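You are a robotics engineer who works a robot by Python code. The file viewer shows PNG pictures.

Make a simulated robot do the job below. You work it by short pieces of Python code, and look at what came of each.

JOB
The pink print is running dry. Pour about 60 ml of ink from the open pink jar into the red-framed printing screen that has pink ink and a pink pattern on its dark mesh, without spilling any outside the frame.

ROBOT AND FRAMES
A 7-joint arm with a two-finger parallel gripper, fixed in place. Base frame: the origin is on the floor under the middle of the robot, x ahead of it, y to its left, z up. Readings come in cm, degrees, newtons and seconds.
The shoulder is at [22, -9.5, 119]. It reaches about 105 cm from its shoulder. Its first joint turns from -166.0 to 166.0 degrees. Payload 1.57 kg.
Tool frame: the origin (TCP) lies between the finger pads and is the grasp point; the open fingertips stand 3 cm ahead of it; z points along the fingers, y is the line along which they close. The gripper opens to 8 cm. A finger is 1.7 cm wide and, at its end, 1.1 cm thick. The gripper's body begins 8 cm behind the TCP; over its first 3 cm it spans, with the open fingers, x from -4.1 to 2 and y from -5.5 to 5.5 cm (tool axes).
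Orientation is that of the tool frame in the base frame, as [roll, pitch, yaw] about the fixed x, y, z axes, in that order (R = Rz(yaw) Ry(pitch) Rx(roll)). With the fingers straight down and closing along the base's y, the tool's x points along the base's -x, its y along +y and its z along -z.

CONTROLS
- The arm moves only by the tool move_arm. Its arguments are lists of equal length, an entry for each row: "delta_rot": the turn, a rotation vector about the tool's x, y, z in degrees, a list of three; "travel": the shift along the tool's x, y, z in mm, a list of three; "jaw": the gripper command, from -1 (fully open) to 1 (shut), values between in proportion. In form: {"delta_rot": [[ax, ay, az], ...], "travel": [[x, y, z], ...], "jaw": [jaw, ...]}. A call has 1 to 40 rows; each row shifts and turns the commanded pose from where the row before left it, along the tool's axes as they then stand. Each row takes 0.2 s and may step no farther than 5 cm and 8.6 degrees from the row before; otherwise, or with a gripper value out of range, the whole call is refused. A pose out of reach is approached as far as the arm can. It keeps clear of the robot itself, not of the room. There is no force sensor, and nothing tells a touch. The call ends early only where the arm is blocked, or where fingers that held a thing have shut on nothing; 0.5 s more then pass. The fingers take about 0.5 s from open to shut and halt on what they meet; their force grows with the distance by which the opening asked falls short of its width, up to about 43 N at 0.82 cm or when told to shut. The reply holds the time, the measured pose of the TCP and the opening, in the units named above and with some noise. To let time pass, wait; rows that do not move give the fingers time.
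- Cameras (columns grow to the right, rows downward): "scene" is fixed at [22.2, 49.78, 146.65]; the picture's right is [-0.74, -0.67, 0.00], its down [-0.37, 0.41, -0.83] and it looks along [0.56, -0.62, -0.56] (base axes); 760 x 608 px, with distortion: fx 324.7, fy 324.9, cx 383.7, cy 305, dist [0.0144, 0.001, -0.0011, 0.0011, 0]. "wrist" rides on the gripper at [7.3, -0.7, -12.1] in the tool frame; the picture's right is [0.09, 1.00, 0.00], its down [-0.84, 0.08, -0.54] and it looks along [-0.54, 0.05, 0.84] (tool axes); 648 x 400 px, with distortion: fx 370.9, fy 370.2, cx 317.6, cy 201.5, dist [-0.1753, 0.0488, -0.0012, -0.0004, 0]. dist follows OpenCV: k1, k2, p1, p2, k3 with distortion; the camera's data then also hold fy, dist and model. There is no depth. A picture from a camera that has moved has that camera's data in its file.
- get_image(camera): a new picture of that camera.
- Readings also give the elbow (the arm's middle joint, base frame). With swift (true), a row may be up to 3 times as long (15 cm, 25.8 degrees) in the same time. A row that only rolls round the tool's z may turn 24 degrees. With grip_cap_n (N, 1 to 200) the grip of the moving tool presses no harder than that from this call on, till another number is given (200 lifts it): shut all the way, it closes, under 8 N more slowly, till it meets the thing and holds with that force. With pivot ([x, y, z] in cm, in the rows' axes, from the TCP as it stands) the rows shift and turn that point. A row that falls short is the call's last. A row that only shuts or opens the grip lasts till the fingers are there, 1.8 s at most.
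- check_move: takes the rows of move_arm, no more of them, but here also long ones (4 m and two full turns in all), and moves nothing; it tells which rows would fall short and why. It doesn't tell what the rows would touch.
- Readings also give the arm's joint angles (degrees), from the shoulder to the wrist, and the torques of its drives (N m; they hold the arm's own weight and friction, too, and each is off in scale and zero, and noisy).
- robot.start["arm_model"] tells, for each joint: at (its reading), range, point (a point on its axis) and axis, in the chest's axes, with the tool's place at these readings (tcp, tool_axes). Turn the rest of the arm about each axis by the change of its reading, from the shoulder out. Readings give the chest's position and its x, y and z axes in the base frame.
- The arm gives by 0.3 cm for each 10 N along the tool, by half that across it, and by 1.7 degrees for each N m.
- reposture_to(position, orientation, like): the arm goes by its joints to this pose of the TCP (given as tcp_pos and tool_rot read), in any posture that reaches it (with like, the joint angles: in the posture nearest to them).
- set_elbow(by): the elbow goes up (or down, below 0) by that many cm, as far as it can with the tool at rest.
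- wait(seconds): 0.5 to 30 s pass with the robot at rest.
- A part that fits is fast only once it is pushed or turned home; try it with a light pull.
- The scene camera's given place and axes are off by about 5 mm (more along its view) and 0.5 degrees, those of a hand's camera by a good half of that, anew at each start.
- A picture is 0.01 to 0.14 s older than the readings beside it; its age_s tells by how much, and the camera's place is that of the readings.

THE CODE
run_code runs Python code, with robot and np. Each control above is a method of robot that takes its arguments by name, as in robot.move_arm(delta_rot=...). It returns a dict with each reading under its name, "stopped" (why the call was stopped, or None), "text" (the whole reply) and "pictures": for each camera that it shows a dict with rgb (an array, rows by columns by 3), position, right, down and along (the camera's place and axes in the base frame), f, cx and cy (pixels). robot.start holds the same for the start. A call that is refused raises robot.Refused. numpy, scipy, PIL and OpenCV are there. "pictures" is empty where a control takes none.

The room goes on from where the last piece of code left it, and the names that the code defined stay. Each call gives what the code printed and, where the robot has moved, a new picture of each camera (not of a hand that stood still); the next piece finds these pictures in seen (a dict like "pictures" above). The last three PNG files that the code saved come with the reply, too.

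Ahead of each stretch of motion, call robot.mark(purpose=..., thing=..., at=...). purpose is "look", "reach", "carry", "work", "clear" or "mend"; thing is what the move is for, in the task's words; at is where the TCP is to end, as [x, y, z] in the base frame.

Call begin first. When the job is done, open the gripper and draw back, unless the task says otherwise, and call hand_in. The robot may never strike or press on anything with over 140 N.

Request:
begin()

```text
The code runs in /workdir/runs/start0.
time_s: 0.0
tcp_pos: [52.75, -28.78, 117.81]
tool_rot: [179.9, 0.0, -180.0]
opening: 8.01
joint angles: [30.5, 0.3, -1.6, 130.1, -15.4, 57.8, -47.6]
joint torques: [0.34, -11.76, -0.15, -12.26, 0.02, 0.01, 0.11]
elbow: [25.85, -12.03, 162.26]
chest position: [22.08, -0.13, 118.87]
chest axes: [[1.0, -0.0002, -0.0008], [0.0002, 1.0, 0.0008], [0.0008, -0.0008, 1.0]]
at 0 s; pictures: scene, wrist
```

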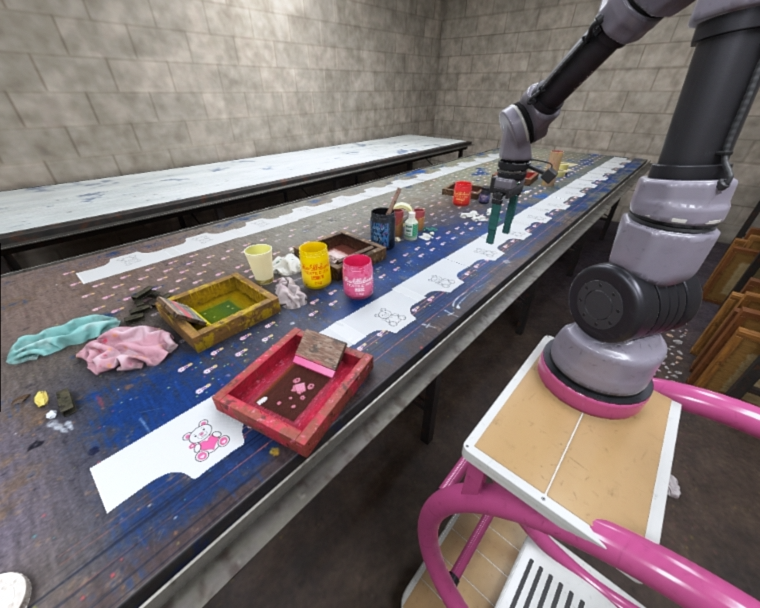

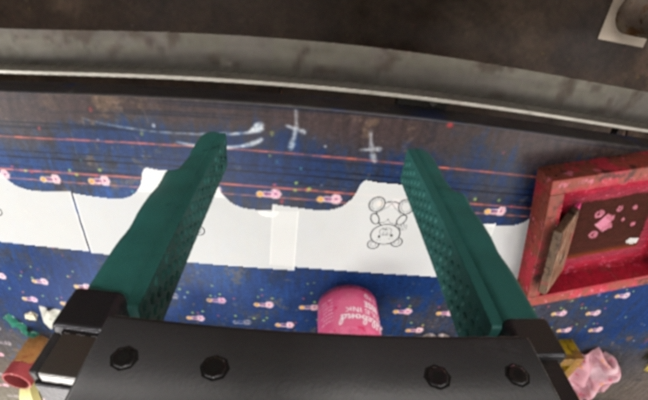

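```python
import cv2, pickle
from PIL import Image
S=robot.start
print(S.keys())
for k,v in S.items():
    if k not in('pictures',): print(k,v)
for c,p in S['pictures'].items():
    print(c,{k:v for k,v in p.items() if k!='rgb'})
def crop(p,x0,y0,x1,y1,s,name):
    im=Image.fromarray(p['rgb'] if isinstance(p,dict) else p).crop((x0,y0,x1,y1)).resize((int((x1-x0)*s),int((y1-y0)*s)),Image.BICUBIC); im.save(name)
sc=S['pictures']['scene']; wr=S['pictures']['wrist']
crop(sc,280,190,440,330,6,'a.png')
crop(sc,200,310,400,470,5,'b.png')
crop(wr,280,120,648,400,3,'c.png')
```

```text
dict_keys(['stopped', 'text', 'time_s', 'tcp_pos', 'tool_rot', 'opening', 'joint angles', 'joint torques', 'elbow', 'chest position', 'chest axes', 'pictures', 'arm_model'])
stopped None
text time_s: 0.0
tcp_pos: [52.75, -28.78, 117.81]
tool_rot: [179.9, 0.0, -180.0]
opening: 8.01
joint angles: [30.5, 0.3, -1.6, 130.1, -15.4, 57.8, -47.6]
joint torques: [0.34, -11.76, -0.15, -12.26, 0.02, 0.01, 0.11]
elbow: [25.85, -12.03, 162.26]
chest position: [22.08, -0.13, 118.87]
chest axes: [[1.0, -0.0002, -0.0008], [0.0002, 1.0, 0.0008], [0.0008, -0.0008, 1.0]]
time_s 0.0
tcp_pos [52.75, -28.78, 117.81]
tool_rot [179.9, 0.0, -180.0]
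opening 8.01
joint angles [30.5, 0.3, -1.6, 130.1, -15.4, 57.8, -47.6]
joint torques [0.34, -11.76, -0.15, -12.26, 0.02, 0.01, 0.11]
elbow [25.85, -12.03, 162.26]
chest position [22.08, -0.13, 118.87]
chest axes [[1.0, -0.0002, -0.0008], [0.0002, 1.0, 0.0008], [0.0008, -0.0008, 1.0]]
arm_model {'at': [30.51, 0.34, -1.62, 130.15, -15.43, 57.85, -47.58], 'range': [[-164.0, 164.0], [-84.0, 118.0], [-147.0, 147.0], [2.0, 147.0], [-164.0, 164.0], [-164.0, 164.0], [-172.0, 172.0]], 'point': [[-0.08, -9.41, -14.93], [-0.09, -9.4, 0.07], [-0.04, -9.43, 13.11], [3.53, -11.65, 43.51], [13.71, -18.05, 38.6], [30.6, -28.66, 21.61], [30.6, -28.67, 14.61]], 'axis': [[0.0008, -0.0008, -1.0], [0.5077, 0.8615, -0.0003], [0.0043, -0.0021, 1.0], [0.5319, 0.8468, -0.0005], [0.6445, -0.4052, -0.6484], [0.6398, 0.5836, -0.5001], [0.0008, -0.0008, -1.0]], 'slides': [False, False, False, False, False, False, False], 'tcp': [30.61, -28.68, -0.89], 'tool_axes': [[-1.0, 0.0002, -0.0008], [0.0002, 1.0, -0.0008], [0.0008, -0.0008, -1.0]]}
scene {'position': array([ 22.2 ,  49.78, 146.65]), 'right': array([-0.7428, -0.6695,  0.    ]), 'down': array([-0.3729,  0.4137, -0.8306]), 'along': array([ 0.5561, -0.617 , -0.5569]), 'f': 324.7, 'cx': 383.7, 'cy': 305.0, 'fy': 324.9, 'dist': array([ 0.0144,  0.001 , -0.0011,  0.0011,  0.    ]), 'model': 'radial', 'age_s': 0.037}
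wrist {'position': array([ 45.48, -29.53, 129.97]), 'right': array([-9.080e-02,  9.959e-01,  7.000e-04]), 'down': array([0.8378, 0.076 , 0.5407]), 'along': array([ 0.5384,  0.0496, -0.8412]), 'f': 370.9, 'cx': 317.6, 'cy': 201.5, 'fy': 370.2, 'dist': array([-0.1753,  0.0488, -0.0012, -0.0004,  0.    ]), 'model': 'radial', 'age_s': 0.023}
at 0 s; pictures: a.png, b.png, c.png
```

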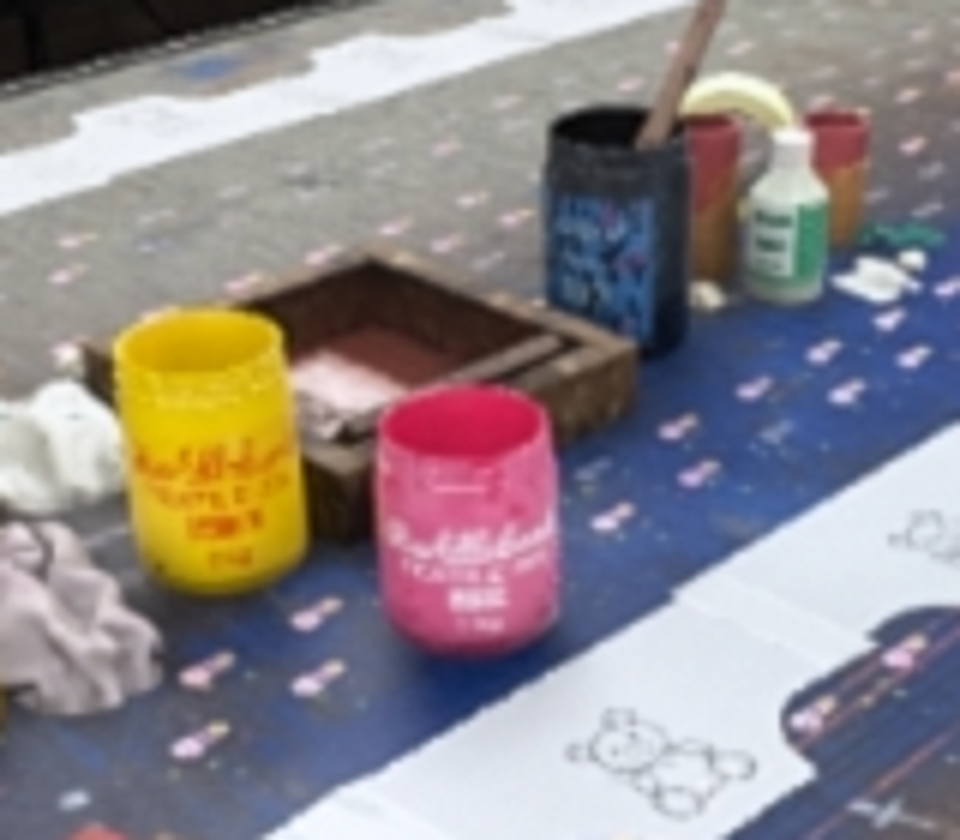

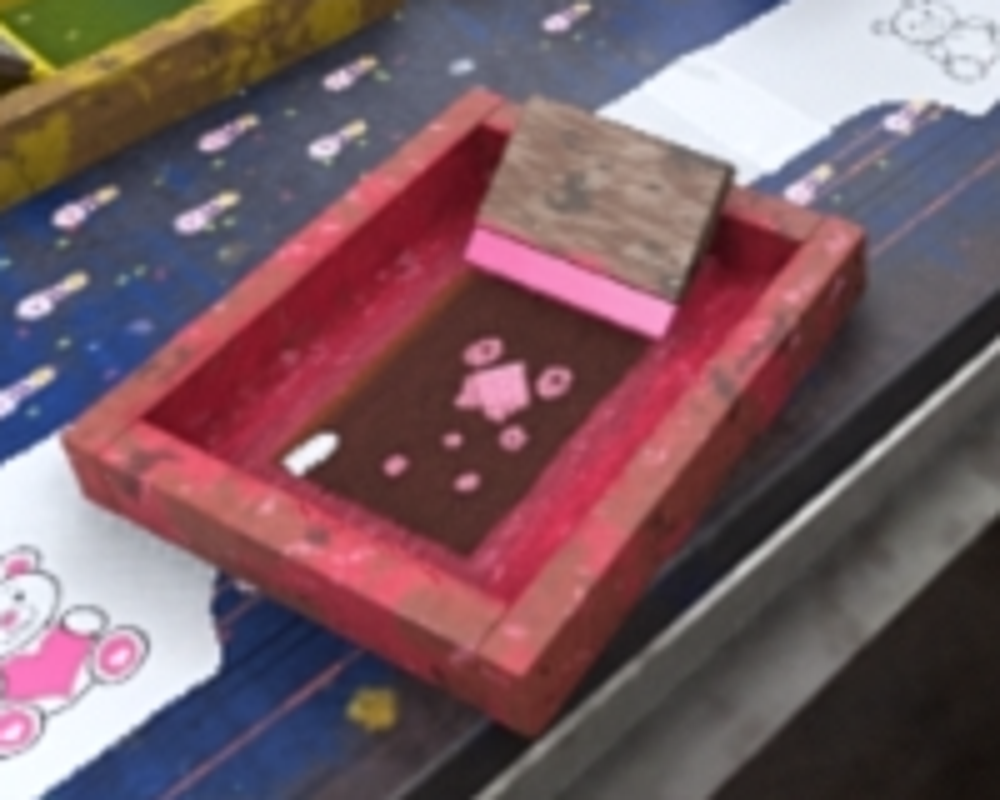

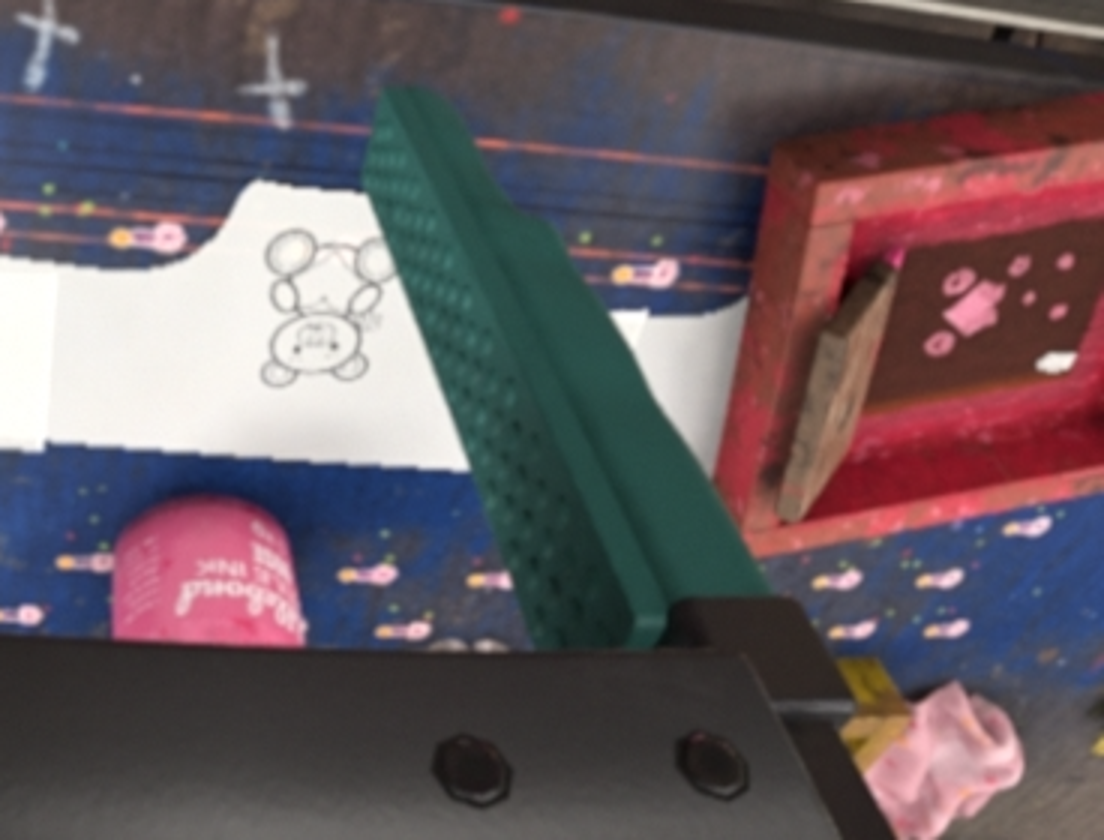

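```python
def Kd(p): return np.array([[p['f'],0,p['cx']],[0,p.get('fy',p['f']),p['cy']],[0,0,1.]]),np.array(p['dist'],float)
def Rm(p): return np.array([p['right'],p['down'],p['along']],float)
def ray(p,u,v):
    K,d=Kd(p)
    n=cv2.undistortPointsIter(np.array([[[u,v]]],float),K,d,None,None,(3,100,1e-9))[0,0]
    r=Rm(p).T@np.array([n[0],n[1],1]); return np.array(p['position'],float),r/np.linalg.norm(r)
def proj(p,X):
    K,d=Kd(p); X=np.atleast_2d(np.array(X,float)); Xc=(X-p['position'])@Rm(p).T
    return cv2.projectPoints(Xc,np.zeros(3),np.zeros(3),K,d)[0][:,0]
def tri(*obs):
    A=np.zeros((3,3));b=np.zeros(3);rs=[]
    for p,u,v in obs:
        o,r=ray(p,u,v);M=np.eye(3)-np.outer(r,r);A+=M;b+=M@o;rs.append((o,M))
    X=np.linalg.solve(A,b); return X.round(2),[round(float(np.linalg.norm(M@(X-o))),2) for o,M in rs]
def onz(p,u,v,z):
    o,r=ray(p,u,v); return o+r*(z-o[2])/r[2]
A=lambda x,y:(sc,280+x/6-.5,190+y/6-.5)
B=lambda x,y:(sc,200+x/5-.5,310+y/5-.5)
C=lambda x,y:(wr,280+x/3-.5,120+y/3-.5)
print('bear head',tri(A(628,745),C(316,342)))
print('cross',tri(A(885,812),C(274,88)))
print('flower',tri(A(903,655),C(168,238)))
print('pattern',tri(B(497,390),C(973,308)))
print('white',tri(B(310,455),C(1056,362)))
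print('dot',tri(B(467,483),C(1066,261)))
print('dot',tri(B(396,465),C(1058,312)))
print('corner top near',tri(B(864,230),C(818,183)))
print('corner top far',tri(B(482,87),C(752,556)))
print('sq top',tri(B(532,97),C(781,518)),tri(B(733,167),C(822,333)))
```

```text
bear head (array([ 80.5 , -15.61,  84.02]), [0.48, 0.48])
cross (array([ 66.33, -20.25,  84.03]), [0.54, 0.54])
flower (array([ 69.88, -25.04,  90.58]), [0.18, 0.18])
pattern (array([74.95, 22.46, 84.31]), [0.35, 0.35])
white (array([78.31, 30.83, 84.32]), [0.29, 0.29])
dot (array([71.25, 26.81, 84.41]), [0.32, 0.32])
dot (array([74.65, 28.45, 84.42]), [0.29, 0.29])
corner top near (array([66.12,  5.05, 88.52]), [0.4, 0.4])
corner top far (array([89.9 , 11.89, 89.49]), [0.35, 0.35])
sq top (array([85.76, 11.27, 90.53]), [0.4, 0.4]) (array([73.23,  7.63, 90.35]), [0.38, 0.38])
at 0 s; pictures: none, as the robot has not moved
```

```python
def avg(cam,n=8):
    ps=[robot.get_image(camera=cam)['pictures'][cam] for i in range(n)]
    p=dict(ps[-1]); p['rgb']=np.mean([q['rgb'].astype(float) for q in ps],0).round().astype(np.uint8)
    for k in('position','right','down','along'): p[k]=np.mean([q[k] for q in ps],0)
    return p
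sc=avg('scene'); wr=avg('wrist')
print(robot.get_image(camera='scene')['text'])
print('front bottom', onz(*A(472,656),84), onz(*C(205,496),84))
for z in (94,95,96,97,98):
    l=onz(*A(379,428),z);r=onz(*A(549,418),z);f=onz(*A(466,463),z);b=onz(*A(462,383),z)
    print(z,(l+r)/2,np.linalg.norm(l-r),(f+b)/2,np.linalg.norm(f-b))
for n,q in dict(a=(864,230),b=(482,87),c=(63,437),d=(520,682)).items(): print(n,onz(*B(*q),89))
for n,q in dict(a=(808,240),b=(484,123),c=(140,420),d=(510,604)).items(): print('in',n,onz(*B(*q),89))
for n,q in dict(a=(650,342),b=(468,266),c=(277,457),d=(467,556)).items(): print('mesh',n,onz(*B(*q),84.3))
crop(sc,330,240,390,310,14,'a.png')
crop(wr,300,270,400,350,10,'c.png')
crop(sc,0,0,760,608,2,'b.png')
```

```text
taken
front bottom [ 94.16444658 -16.46535547  84.        ] [ 91.67655247 -19.99244195  84.        ]
94 [101.90280745 -23.96654537  94.        ] 10.389663188545944 [102.07631473 -24.09304705  94.        ] 11.106848710364648
95 [100.38898394 -22.56585125  95.        ] 10.192328655050272 [100.55919574 -22.68995024  95.        ] 10.895892419569487
96 [ 98.87516044 -21.16515713  96.        ] 9.994994121554639 [ 99.04207675 -21.28685343  96.        ] 10.684936128774346
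97 [ 97.36133694 -19.76446301  97.        ] 9.797659588058997 [ 97.52495777 -19.88375662  97.        ] 10.473979837979215
98 [ 95.84751343 -18.36376889  98.        ] 9.60032505456334 [ 96.00783878 -18.48065981  98.        ] 10.263023547184064
a [66.25287641  5.3128462  89.        ]
b [91.02833519 11.39914469 89.        ]
c [83.56399812 39.04367542 89.        ]
d [58.54920415 32.62979039 89.        ]
in a [67.87252595  7.78164215 89.        ]
in b [88.18444396 13.2798457  89.        ]
in c [81.94679549 36.29496139 89.        ]
in d [61.66945837 30.82772705 89.        ]
mesh a [72.23190584 15.1876922  84.3       ]
mesh b [83.90175192 18.20393819 84.3       ]
mesh c [79.77651766 31.90836911 84.3       ]
mesh d [68.35454211 29.09826945 84.3       ]
at 0 s; pictures: a.png, c.png, b.png
```

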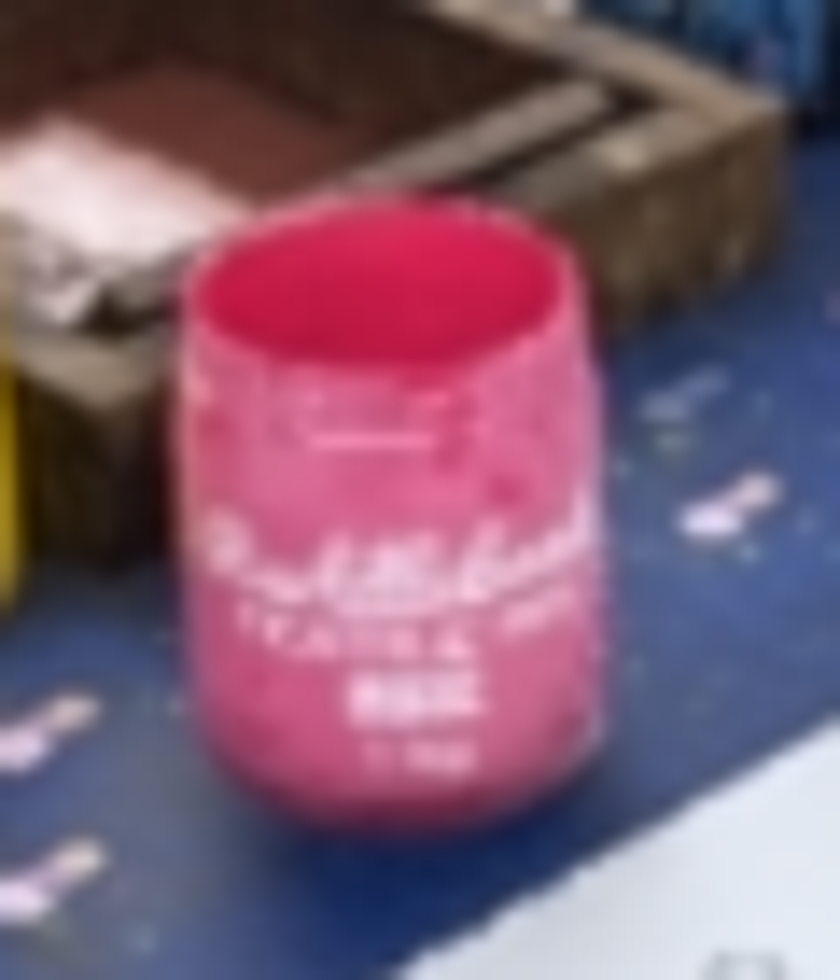

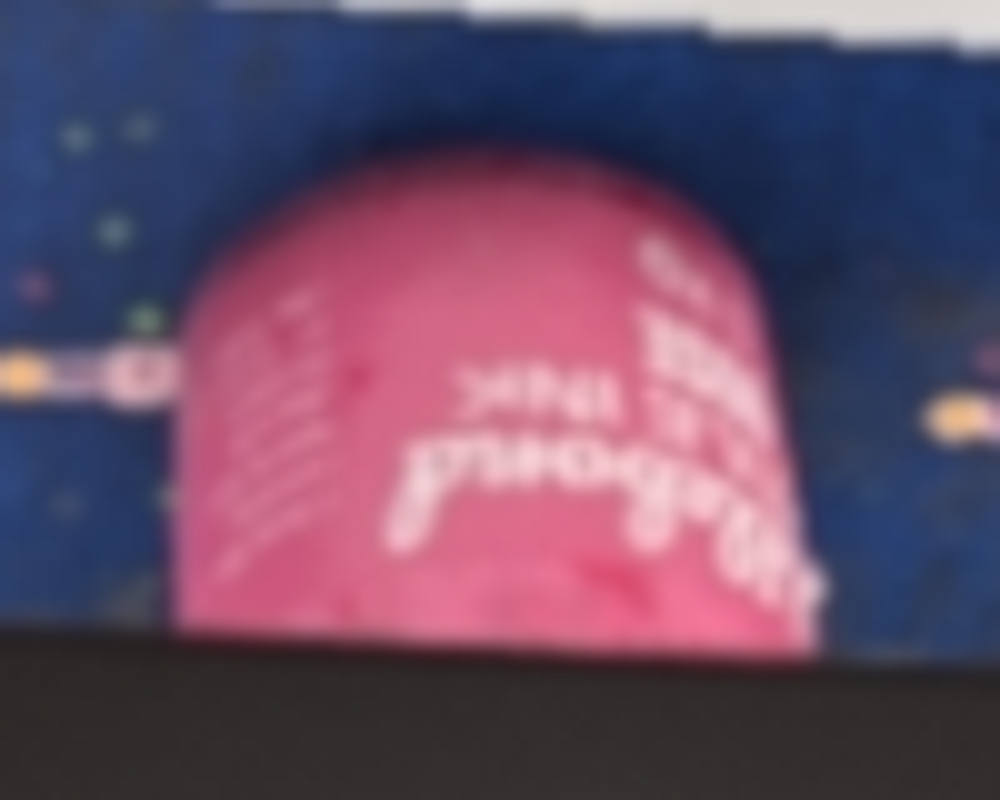

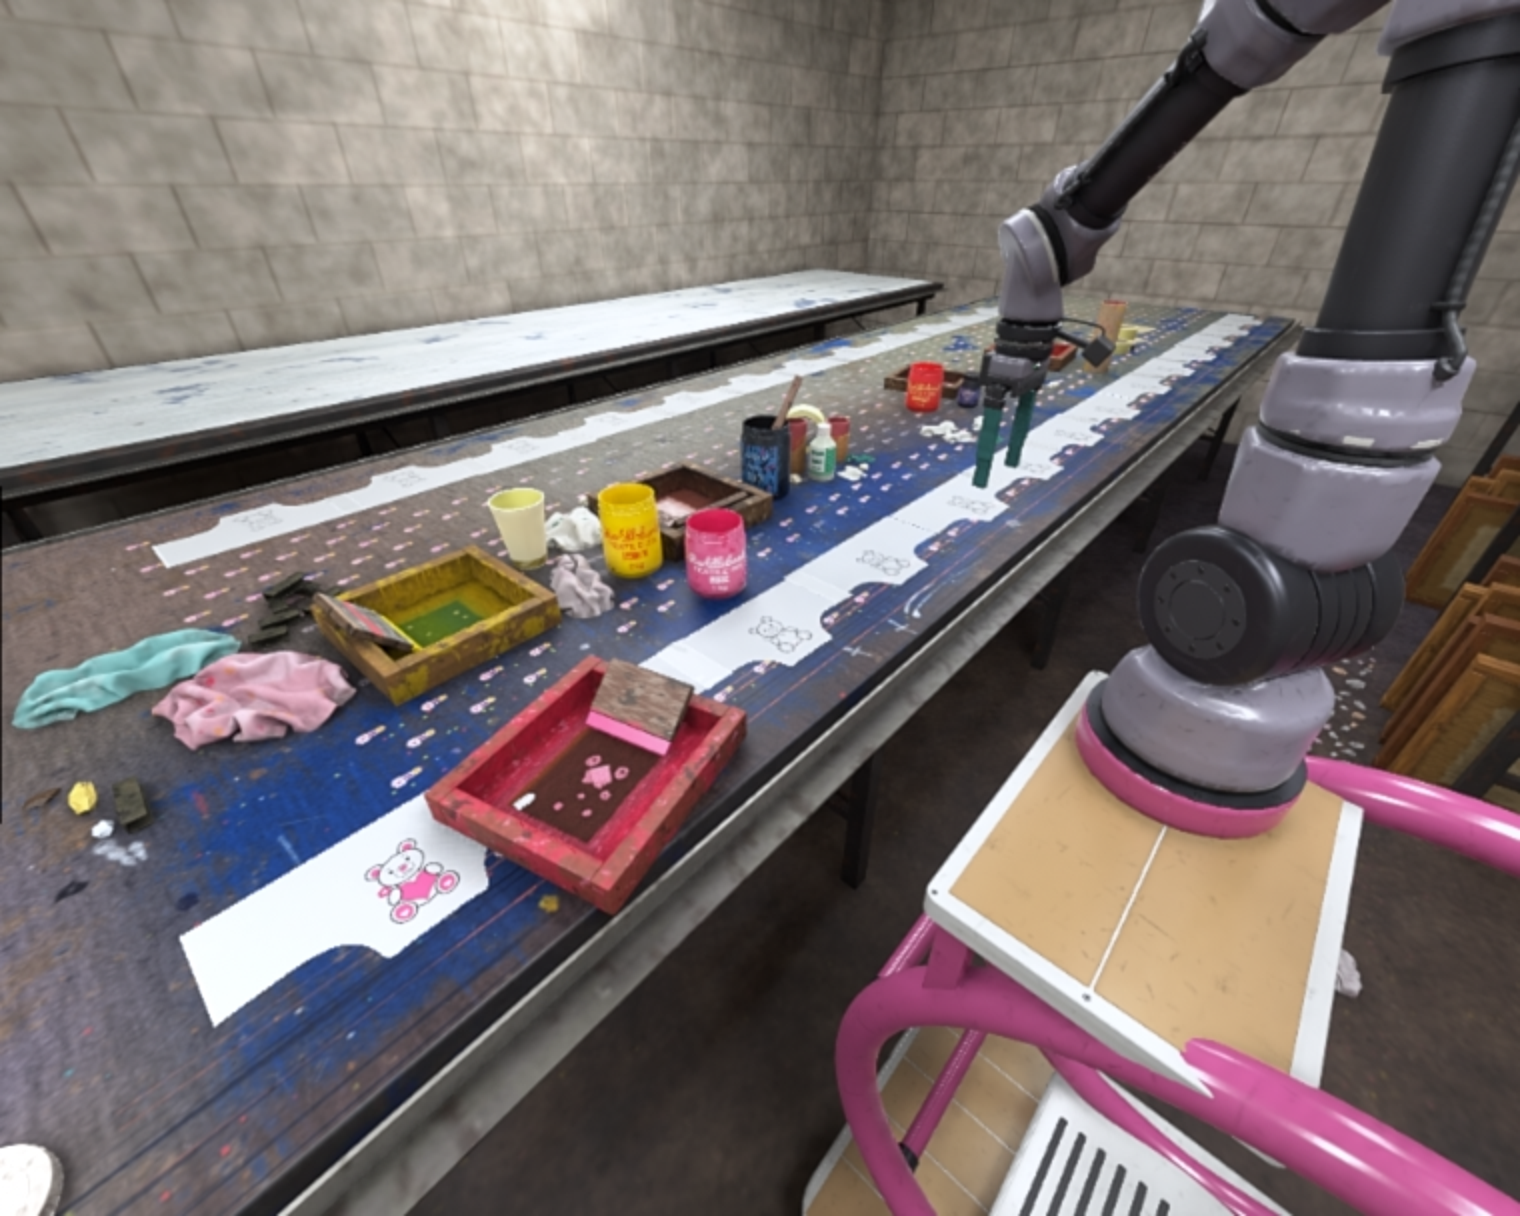

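```python
from scipy.spatial.transform import Rotation as Rot, Slerp
from scipy.interpolate import CubicSpline, PchipInterpolator
def Rof(r): return Rot.from_euler('xyz',r['tool_rot'],degrees=True).as_matrix()
R0=np.diag([-1.,1,-1])
def Rx(a): return Rot.from_euler('x',a,degrees=True).as_matrix()
def Rz(a): return Rot.from_euler('z',a,degrees=True).as_matrix()
cmd=dict(p=np.array(S['tcp_pos']),R=Rof(S),jaw=-1.)
def rows(poses,start=None):
    p,R=(cmd['p'],cmd['R']) if start is None else start
    dr=[];tr=[];jw=[]
    for q,Q,j in poses:
        tr.append((R.T@(np.array(q)-p)*10).round(3).tolist()); dr.append(Rot.from_matrix(R.T@Q).as_rotvec(degrees=True).round(4).tolist()); jw.append(float(j))
        p,R=np.array(q,float),Q
    return dict(delta_rot=dr,travel=tr,jaw=jw)
log=[]
def go(poses,**kw):
    r=robot.move_arm(**rows(poses),**kw)
    cmd.update(p=np.array(poses[-1][0],float),R=poses[-1][1],jaw=poses[-1][2]); log.append(r)
    print(r['text']); 
    if r['stopped']: print('STOPPED',r['stopped'])
    return r
def ease(n): 
    t=np.arange(1,n+1)/n; return t*t*(3-2*t)
def line(p1,R1,j1,n,start=None):
    p0,Ra,j0=(cmd['p'],cmd['R'],cmd['jaw']) if start is None else start
    sl=Slerp([0,1],Rot.from_matrix([Ra,R1]))
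    return [(np.array(p0)+(np.array(p1)-np.array(p0))*s,sl(min(s,1)).as_matrix(),j0+(j1-j0)*s) for s in ease(n)]
test=[([96.5,-14.7,108],R0,0),([96.5,-14.7,96],R0,0),([96.5,-14.7,106],R0,0),([75,30,106],Rx(20)@R0,0),([75,28,105],Rx(60)@R0,0),([75,25,102],Rx(85)@R0,0)]
print(robot.check_move(**rows(test))['text'])
print('yellow jar',onz(*A(200,342),97.3))
# jar body from silhouettes
J=lambda x,y:(sc,330+x/14-.5,240+y/14-.5)
W=lambda x,y:(wr,300+x/10-.5,270+y/10-.5)
from scipy.optimize import least_squares
obs=[J(178,480),J(606,480),J(186,640),J(607,640),W(172,500),W(172,400),W(797,500),W(780,400)]
def f(x):
    o=[]
    for q in obs:
        c,r=ray(*q); r=r[:2]/np.linalg.norm(r[:2]); d=x[:2]-c[:2]; o.append(abs(d[0]*r[1]-d[1]*r[0])-x[2])
    return o
s=least_squares(f,[96.5,-19.5,5.2]);print(s.x,s.fun)
```

```text
every row is in reach
yellow jar [117.26629643 -16.25145032  97.3       ]
[ 97.10622725 -19.45669598   5.43555626] [-0.09988676 -0.01418385  0.02499641 -0.07568409  0.0400408   0.04328413
  0.04696808  0.03446527]
at 0 s; pictures: scene, wrist
```

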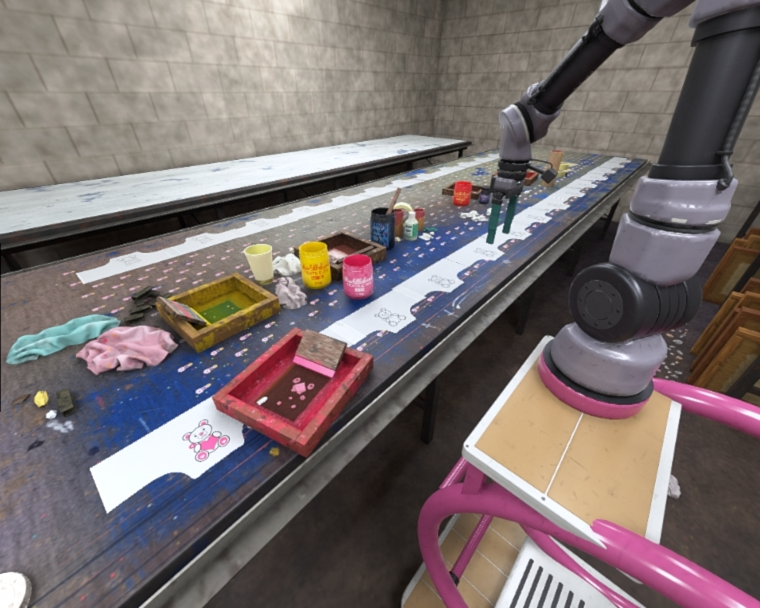

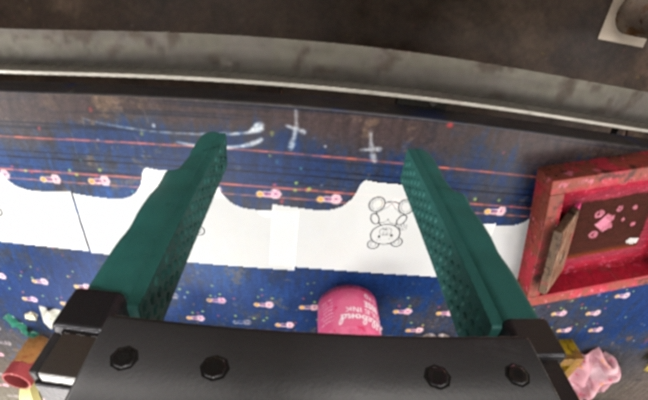

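```python
robot.mark(purpose='reach',thing='open pink jar',at=[97.0,-14.7,96.5])
def bez(P,n):
    P=np.array(P,float);out=[]
    for s in ease(n):
        Q=P.copy()
        while len(Q)>1: Q=Q[:-1]*(1-s)+Q[1:]*s
        out.append(Q[0])
    return out
n=17
pts=bez([cmd['p'],[88,-17,116],[96.8,-14.7,108.5]],n)
ln=line(pts[-1],R0,0,n)
r=go([(p,l[1],l[2]) for p,l in zip(pts,ln)])
w1=avg('wrist'); s1=avg('scene')
crop(w1,120,20,420,270,4,'a.png')
```

```text
time_s: 4.6
tcp_pos: [96.74, -14.71, 108.65]
tool_rot: [-179.8, -0.4, 179.8]
opening: 4.01
joint angles: [5.5, 53.9, 3.5, 57.1, -26.7, 82.2, -25.7]
joint torques: [0.12, -35.43, 0.4, -14.43, 0.02, 0.1, 0.08]
elbow: [59.55, -13.01, 141.36]
joints allow a turn about the tool's z of: [270.0, -160.0]
chest position: [22.13, -0.11, 118.86]
chest axes: [[1.0, 0.0, -0.0011], [0.0, 1.0, 0.0007], [0.0011, -0.0007, 1.0]]
at 5 s; pictures: scene, wrist, a.png
```

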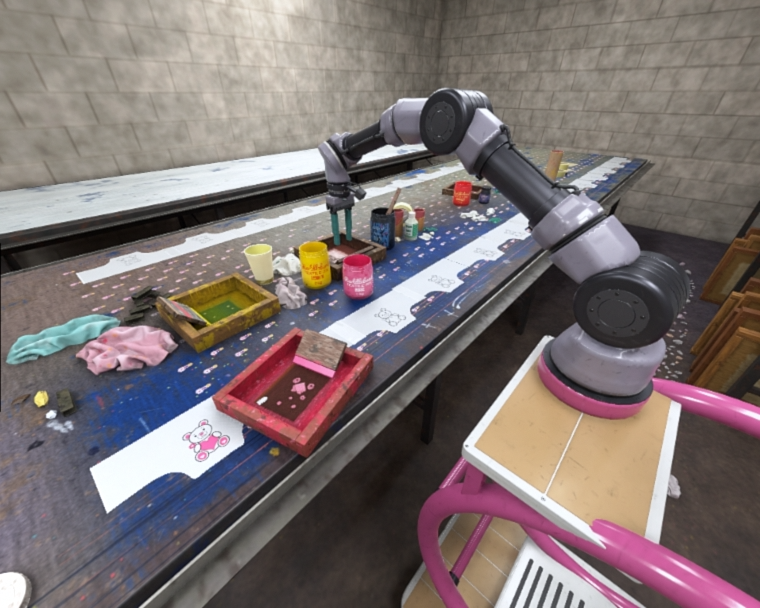

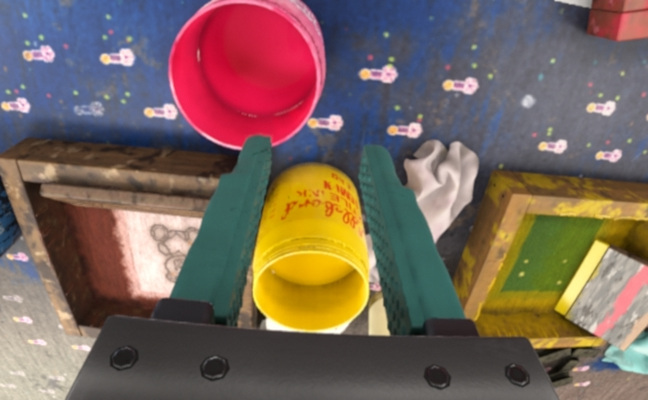

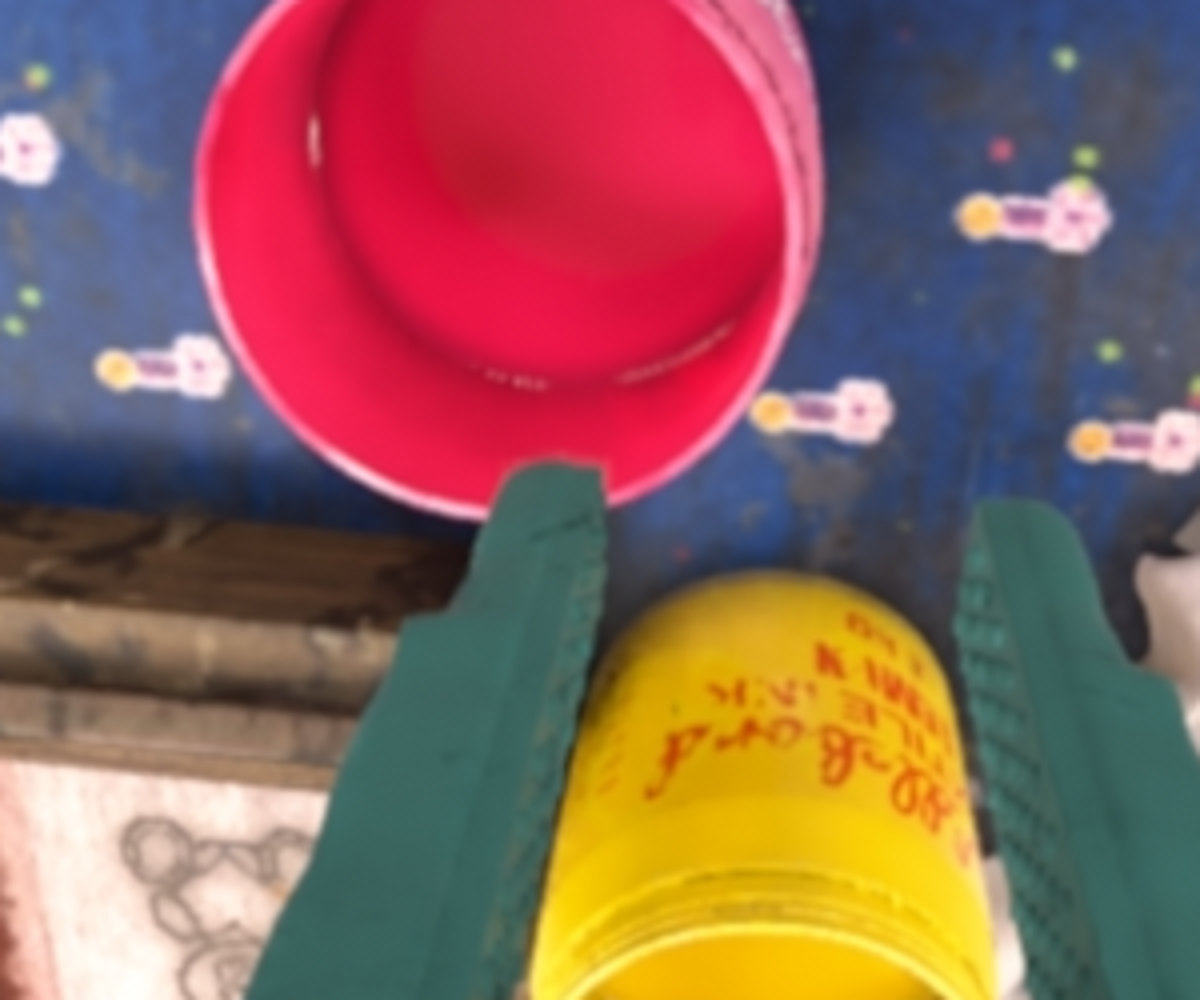

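```python
w1=avg('wrist',16)
crop(w1,160,0,340,160,6,'a.png')
def enh(p,ch,lo,hi):
    a=p['rgb'].astype(float); g=a[...,ch] if isinstance(ch,int) else a@np.array(ch)
    return np.clip((g-lo)/(hi-lo)*255,0,255).astype(np.uint8)
crop(enh(w1,1,0,60),160,0,340,160,6,'b.png')
crop(w1,235,150,385,340,6,'c.png')
print(w1['rgb'][60,170:330:4])
```

```text
[[240  81 129]
 [232  23  66]
 [243  24  70]
 [246  27  74]
 [243  27  73]
 [237  26  71]
 [216  22  62]
 [213  77  98]
 [183  14  50]
 [212  14  57]
 [218  14  57]
 [213  12  55]
 [207  11  52]
 [204   9  49]
 [199  10  46]
 [191  21  46]
 [186  25  45]
 [184  24  44]
 [184  25  44]
 [186  26  46]
 [191  27  50]
 [197  29  54]
 [203  31  59]
 [210  32  63]
 [216  32  66]
 [223  34  70]
 [228  34  73]
 [233  35  76]
 [237  36  78]
 [241  36  81]
 [243  37  82]
 [244  37  83]
 [246  37  85]
 [247  36  85]
 [245  31  83]
 [244  29  82]
 [249  87 128]
 [226 109 140]
 [233 120 151]
 [ 86  61  92]]
at 5 s; pictures: a.png, b.png, c.png
```

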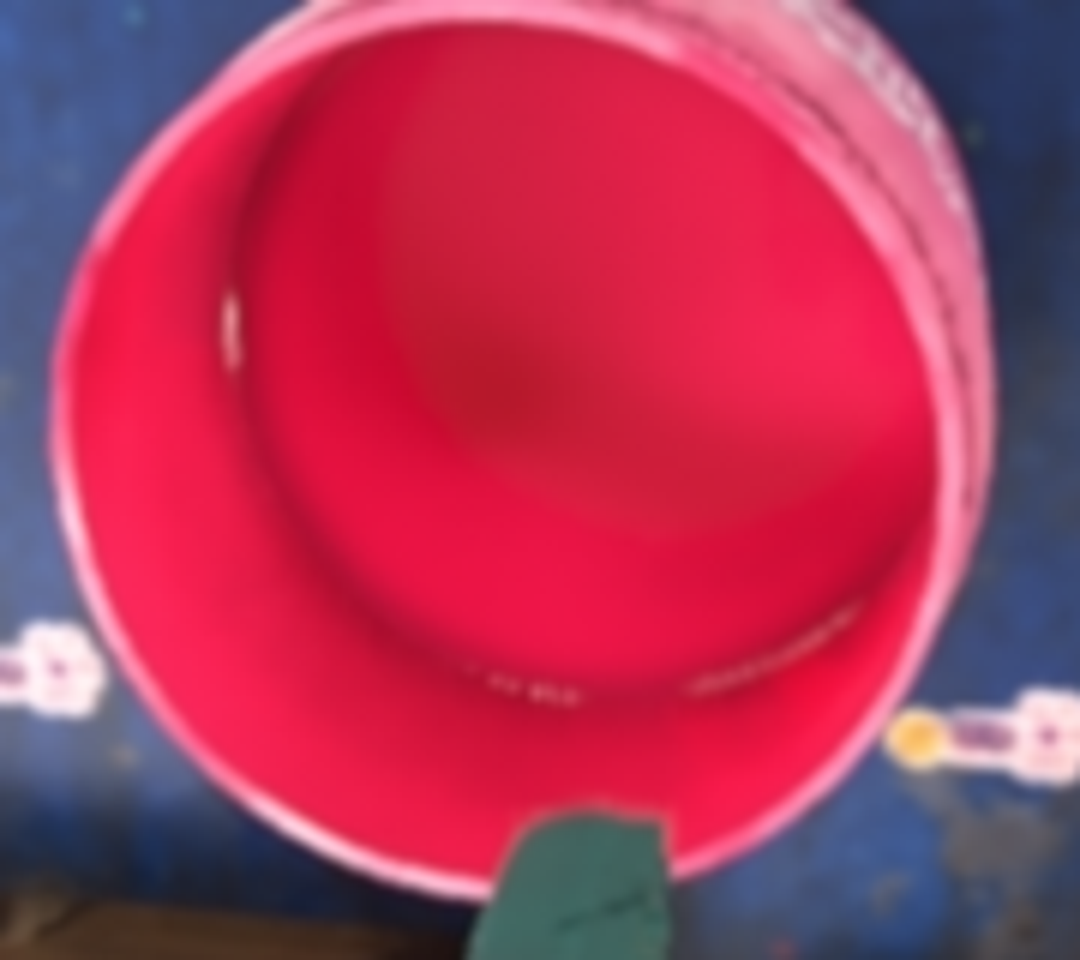

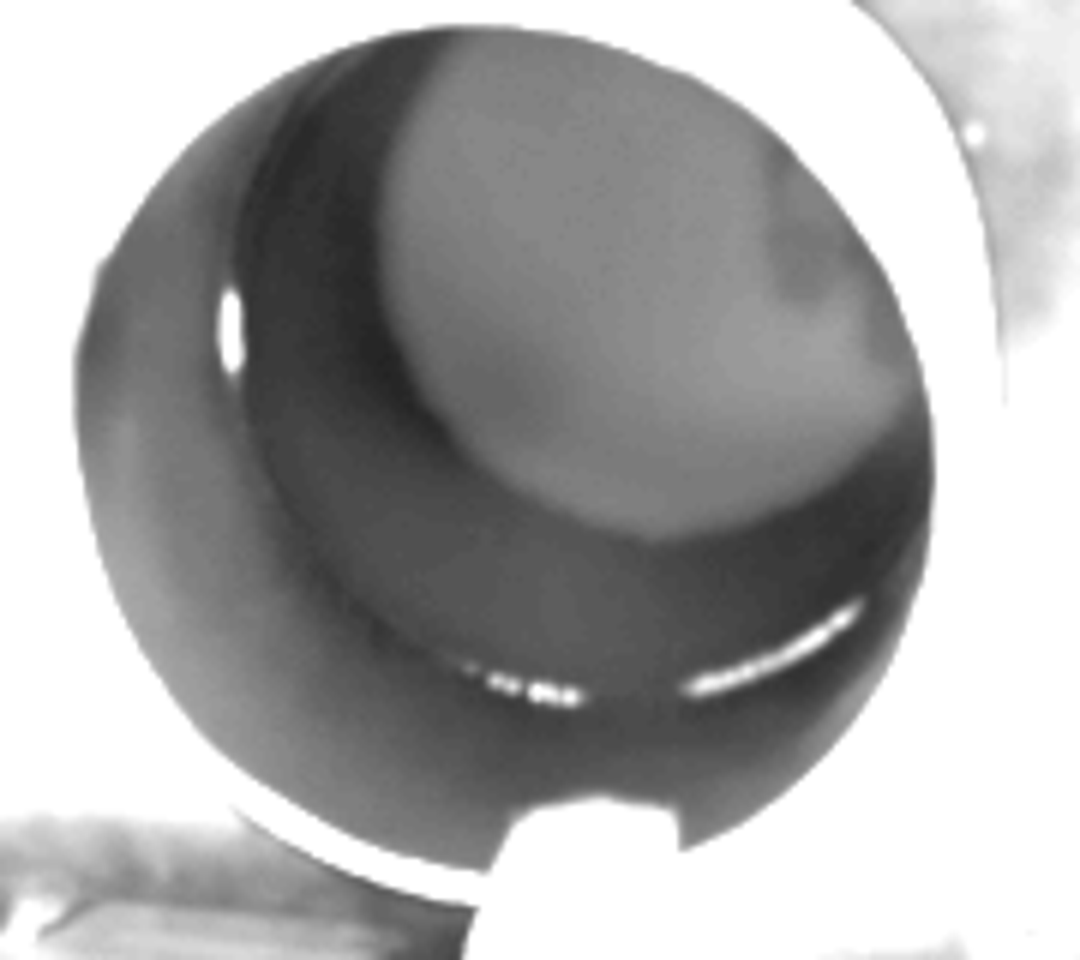

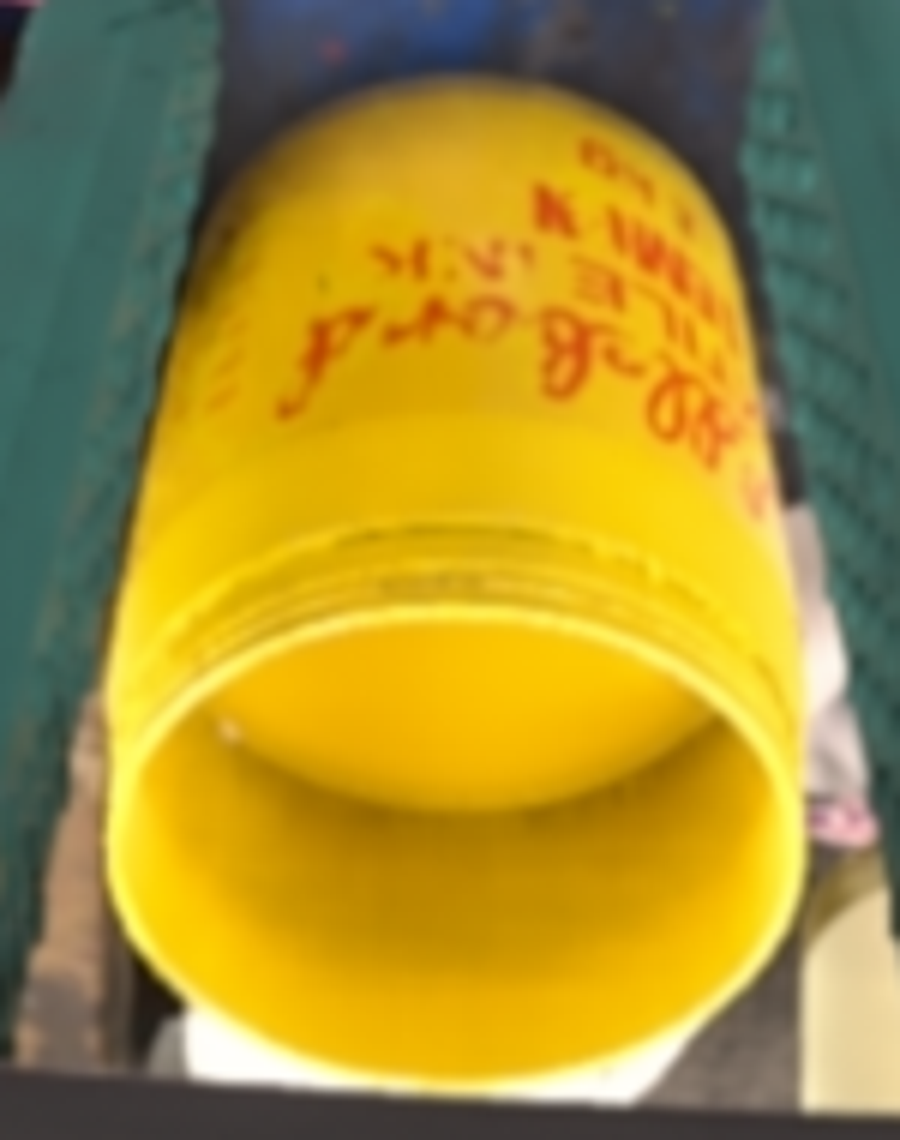

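```python
from scipy.ndimage import map_coordinates, gaussian_filter1d
E=lambda x,y:(w1,160+x/6-.5,y/6-.5)
rim=[(60,400),(75,550),(150,705),(270,815),(400,880),(720,855),(850,755),(935,590),(950,450),(910,285),(800,130),(650,42),(480,12),(300,45),(180,135),(100,245)]
men=[(231,330),(243,200),(290,100),(275,510),(360,615),(470,672),(550,694),(720,684),(790,655),(850,615),(905,555)]
ref=[(450,45),(400,130),(380,240),(400,360),(470,465),(560,520),(660,540),(770,515),(860,465),(905,415)]
def circ(P):
    P=np.array(P)[:,:2]; s=least_squares(lambda x:np.linalg.norm(P-x[:2],axis=1)-x[2],[*P.mean(0),5]); return s.x.round(3),round(s.fun.std(),3)
for z in (96.5,97,97.5,98): print('rim',z,circ([onz(*E(*q),z) for q in rim]))
for z in (90,91,91.5,92,93): print('men',z,circ([onz(*E(*q),z) for q in men]))
for z in (84,85,86,87,88): print('ref',z,circ([onz(*E(*q),z) for q in ref]))
# table features between the two wrist views
print(tri(C(385,574),(w1,388,74)),tri(C(100,562),(w1,124,58)),tri(C(417,630),(w1,334,123)),tri(C(345,574),(w1,364,74)),tri(C(64,563),(w1,105,58)))
```

```text
rim 96.5 (array([ 95.99 , -19.577,   4.935]), np.float64(0.028))
rim 97 (array([ 95.857, -19.486,   4.833]), np.float64(0.028))
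rim 97.5 (array([ 95.725, -19.396,   4.731]), np.float64(0.027))
rim 98 (array([ 95.592, -19.306,   4.629]), np.float64(0.027))
men 90 (array([ 95.735, -19.491,   5.035]), np.float64(0.052))
men 91 (array([ 95.534, -19.351,   4.871]), np.float64(0.05))
men 91.5 (array([ 95.434, -19.281,   4.789]), np.float64(0.049))
men 92 (array([ 95.333, -19.211,   4.707]), np.float64(0.048))
men 93 (array([ 95.132, -19.072,   4.543]), np.float64(0.047))
ref 84 (array([ 95.491, -19.309,   4.526]), np.float64(0.053))
ref 85 (array([ 95.33 , -19.197,   4.403]), np.float64(0.052))
ref 86 (array([ 95.168, -19.085,   4.279]), np.float64(0.05))
ref 87 (array([ 95.007, -18.973,   4.156]), np.float64(0.049))
ref 88 (array([ 94.846, -18.861,   4.033]), np.float64(0.047))
(array([97.29, -7.78, 84.43]), [0.1, 0.1]) (array([ 94.63, -28.16,  89.6 ]), [3.0, 3.0]) (array([99.48, -9.62, 88.69]), [3.55, 3.55]) (array([ 97.61, -10.17,  84.24]), [0.18, 0.18]) (array([ 94.76, -29.98,  89.64]), [2.83, 2.83])
at 5 s; pictures: none, as the robot has not moved
```

```python
Y=lambda x,y:(w1,235+x/6-.5,150+y/6-.5)
yr=[(460,610),(300,638),(180,715),(115,850),(165,970),(300,1058),(460,1086),(620,1055),(750,965),(797,840),(740,720),(620,640)]
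for z in (97,98,99,100): print(z,circ([onz(*Y(*q),z) for q in yr]), onz(*A(200,342),z).round(1))
def oncyl(q,c,R,near=True):
    o,r=ray(*q);d=o[:2]-c;a=r[:2]@r[:2];b=2*d@r[:2];cc=d@d-R*R;D=b*b-4*a*cc
    if D<0: return None
    t=(-b+(-1 if near else 1)*np.sqrt(D))/2/a;return (o+t*r).round(2)
cy,_=circ([onz(*Y(*q),99) for q in yr])
for y in (610,570,530,415,75): print(y,[oncyl(Y(460,y),cy[:2],cy[2]+e) for e in (0.1,0.3,0.5)])
cp=np.array([95.8,-19.45])
for q in [(860,155),(945,310),(972,480),(935,125),(985,280),(850,5)]: print(q,[oncyl(E(*q),cp,R) for R in (4.9,5.1,5.3)])
def overlay(p,curves,box,s,name):
    x0,y0,x1,y1=box
    im=np.array(Image.fromarray(p['rgb']).crop(box).resize(((x1-x0)*s,(y1-y0)*s),Image.BICUBIC))
    for X,col in curves:
        uv=(proj(p,X)+.5-[x0,y0])*s
        for u,v in uv:
            if abs(u)<1e4 and abs(v)<1e4: cv2.circle(im,(int(u),int(v)),1,col,-1)
    Image.fromarray(im).save(name)
def ring(c,z,R,n=120):
    t=np.linspace(0,2*np.pi,n); return np.c_[c[0]+R*np.cos(t),c[1]+R*np.sin(t),np.full(n,z)]
s1=avg('scene',16)
cs=[(ring(cp,97.2,4.8),(0,255,0)),(ring(cp,94.7,5.3),(0,255,255)),(ring(cp,85,5.3),(255,255,0))]
overlay(s1,cs,(325,225,390,310),12,'a.png')
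overlay(wr,cs,(300,270,400,350),8,'b.png')
overlay(w1,cs,(160,0,340,160),6,'c.png')
print(proj(s1,[[96.74,-14.71+2.5,105.65],[96.74,-14.71-2.5,105.65]]))
```

```text
97 (array([114.713, -13.634,   5.185]), np.float64(0.043)) [117.8 -16.7  97. ]
98 (array([113.653, -13.7  ,   4.966]), np.float64(0.041)) [115.9 -15.3  98. ]
99 (array([112.592, -13.766,   4.748]), np.float64(0.039)) [114. -14.  99.]
100 (array([111.532, -13.832,   4.529]), np.float64(0.038)) [112.1 -12.6 100. ]
610 [array([107.75, -14.09,  99.07]), array([107.56, -14.1 ,  99.31]), array([107.36, -14.11,  99.55])]
570 [array([107.76, -14.1 ,  98.27]), array([107.56, -14.11,  98.52]), array([107.36, -14.13,  98.77])]
530 [array([107.76, -14.12,  97.43]), array([107.56, -14.13,  97.69]), array([107.36, -14.14,  97.94])]
415 [array([107.76, -14.16,  94.78]), array([107.56, -14.17,  95.06]), array([107.36, -14.18,  95.35])]
75 [array([107.78, -14.33,  83.89]), array([107.58, -14.34,  84.3 ]), array([107.38, -14.35,  84.7 ])]
(860, 155) [array([ 92.38, -15.94,  95.1 ]), array([ 92.16, -15.88,  97.14]), array([ 91.93, -15.82,  99.15])]
(945, 310) [array([ 94.05, -14.87,  94.59]), array([ 93.46, -14.92,  98.  ]), array([ 93.  , -14.95, 100.71])]
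(972, 480) [None, array([ 94.18, -14.61, 101.91]), array([ 93.43, -14.71, 104.96])]
(935, 125) [array([ 93.47, -15.14,  79.53]), array([ 93.06, -15.15,  83.81]), array([ 92.7 , -15.15,  87.66])]
(985, 280) [None, None, array([ 94.6 , -14.29,  88.66])]
(850, 5) [array([ 91.68, -16.8 ,  78.19]), array([ 91.52, -16.68,  81.41]), array([ 91.36, -16.55,  84.63])]
[[339.76888745 243.49397432]
 [351.34991469 238.91765048]]
at 5 s; pictures: a.png, b.png, c.png
```

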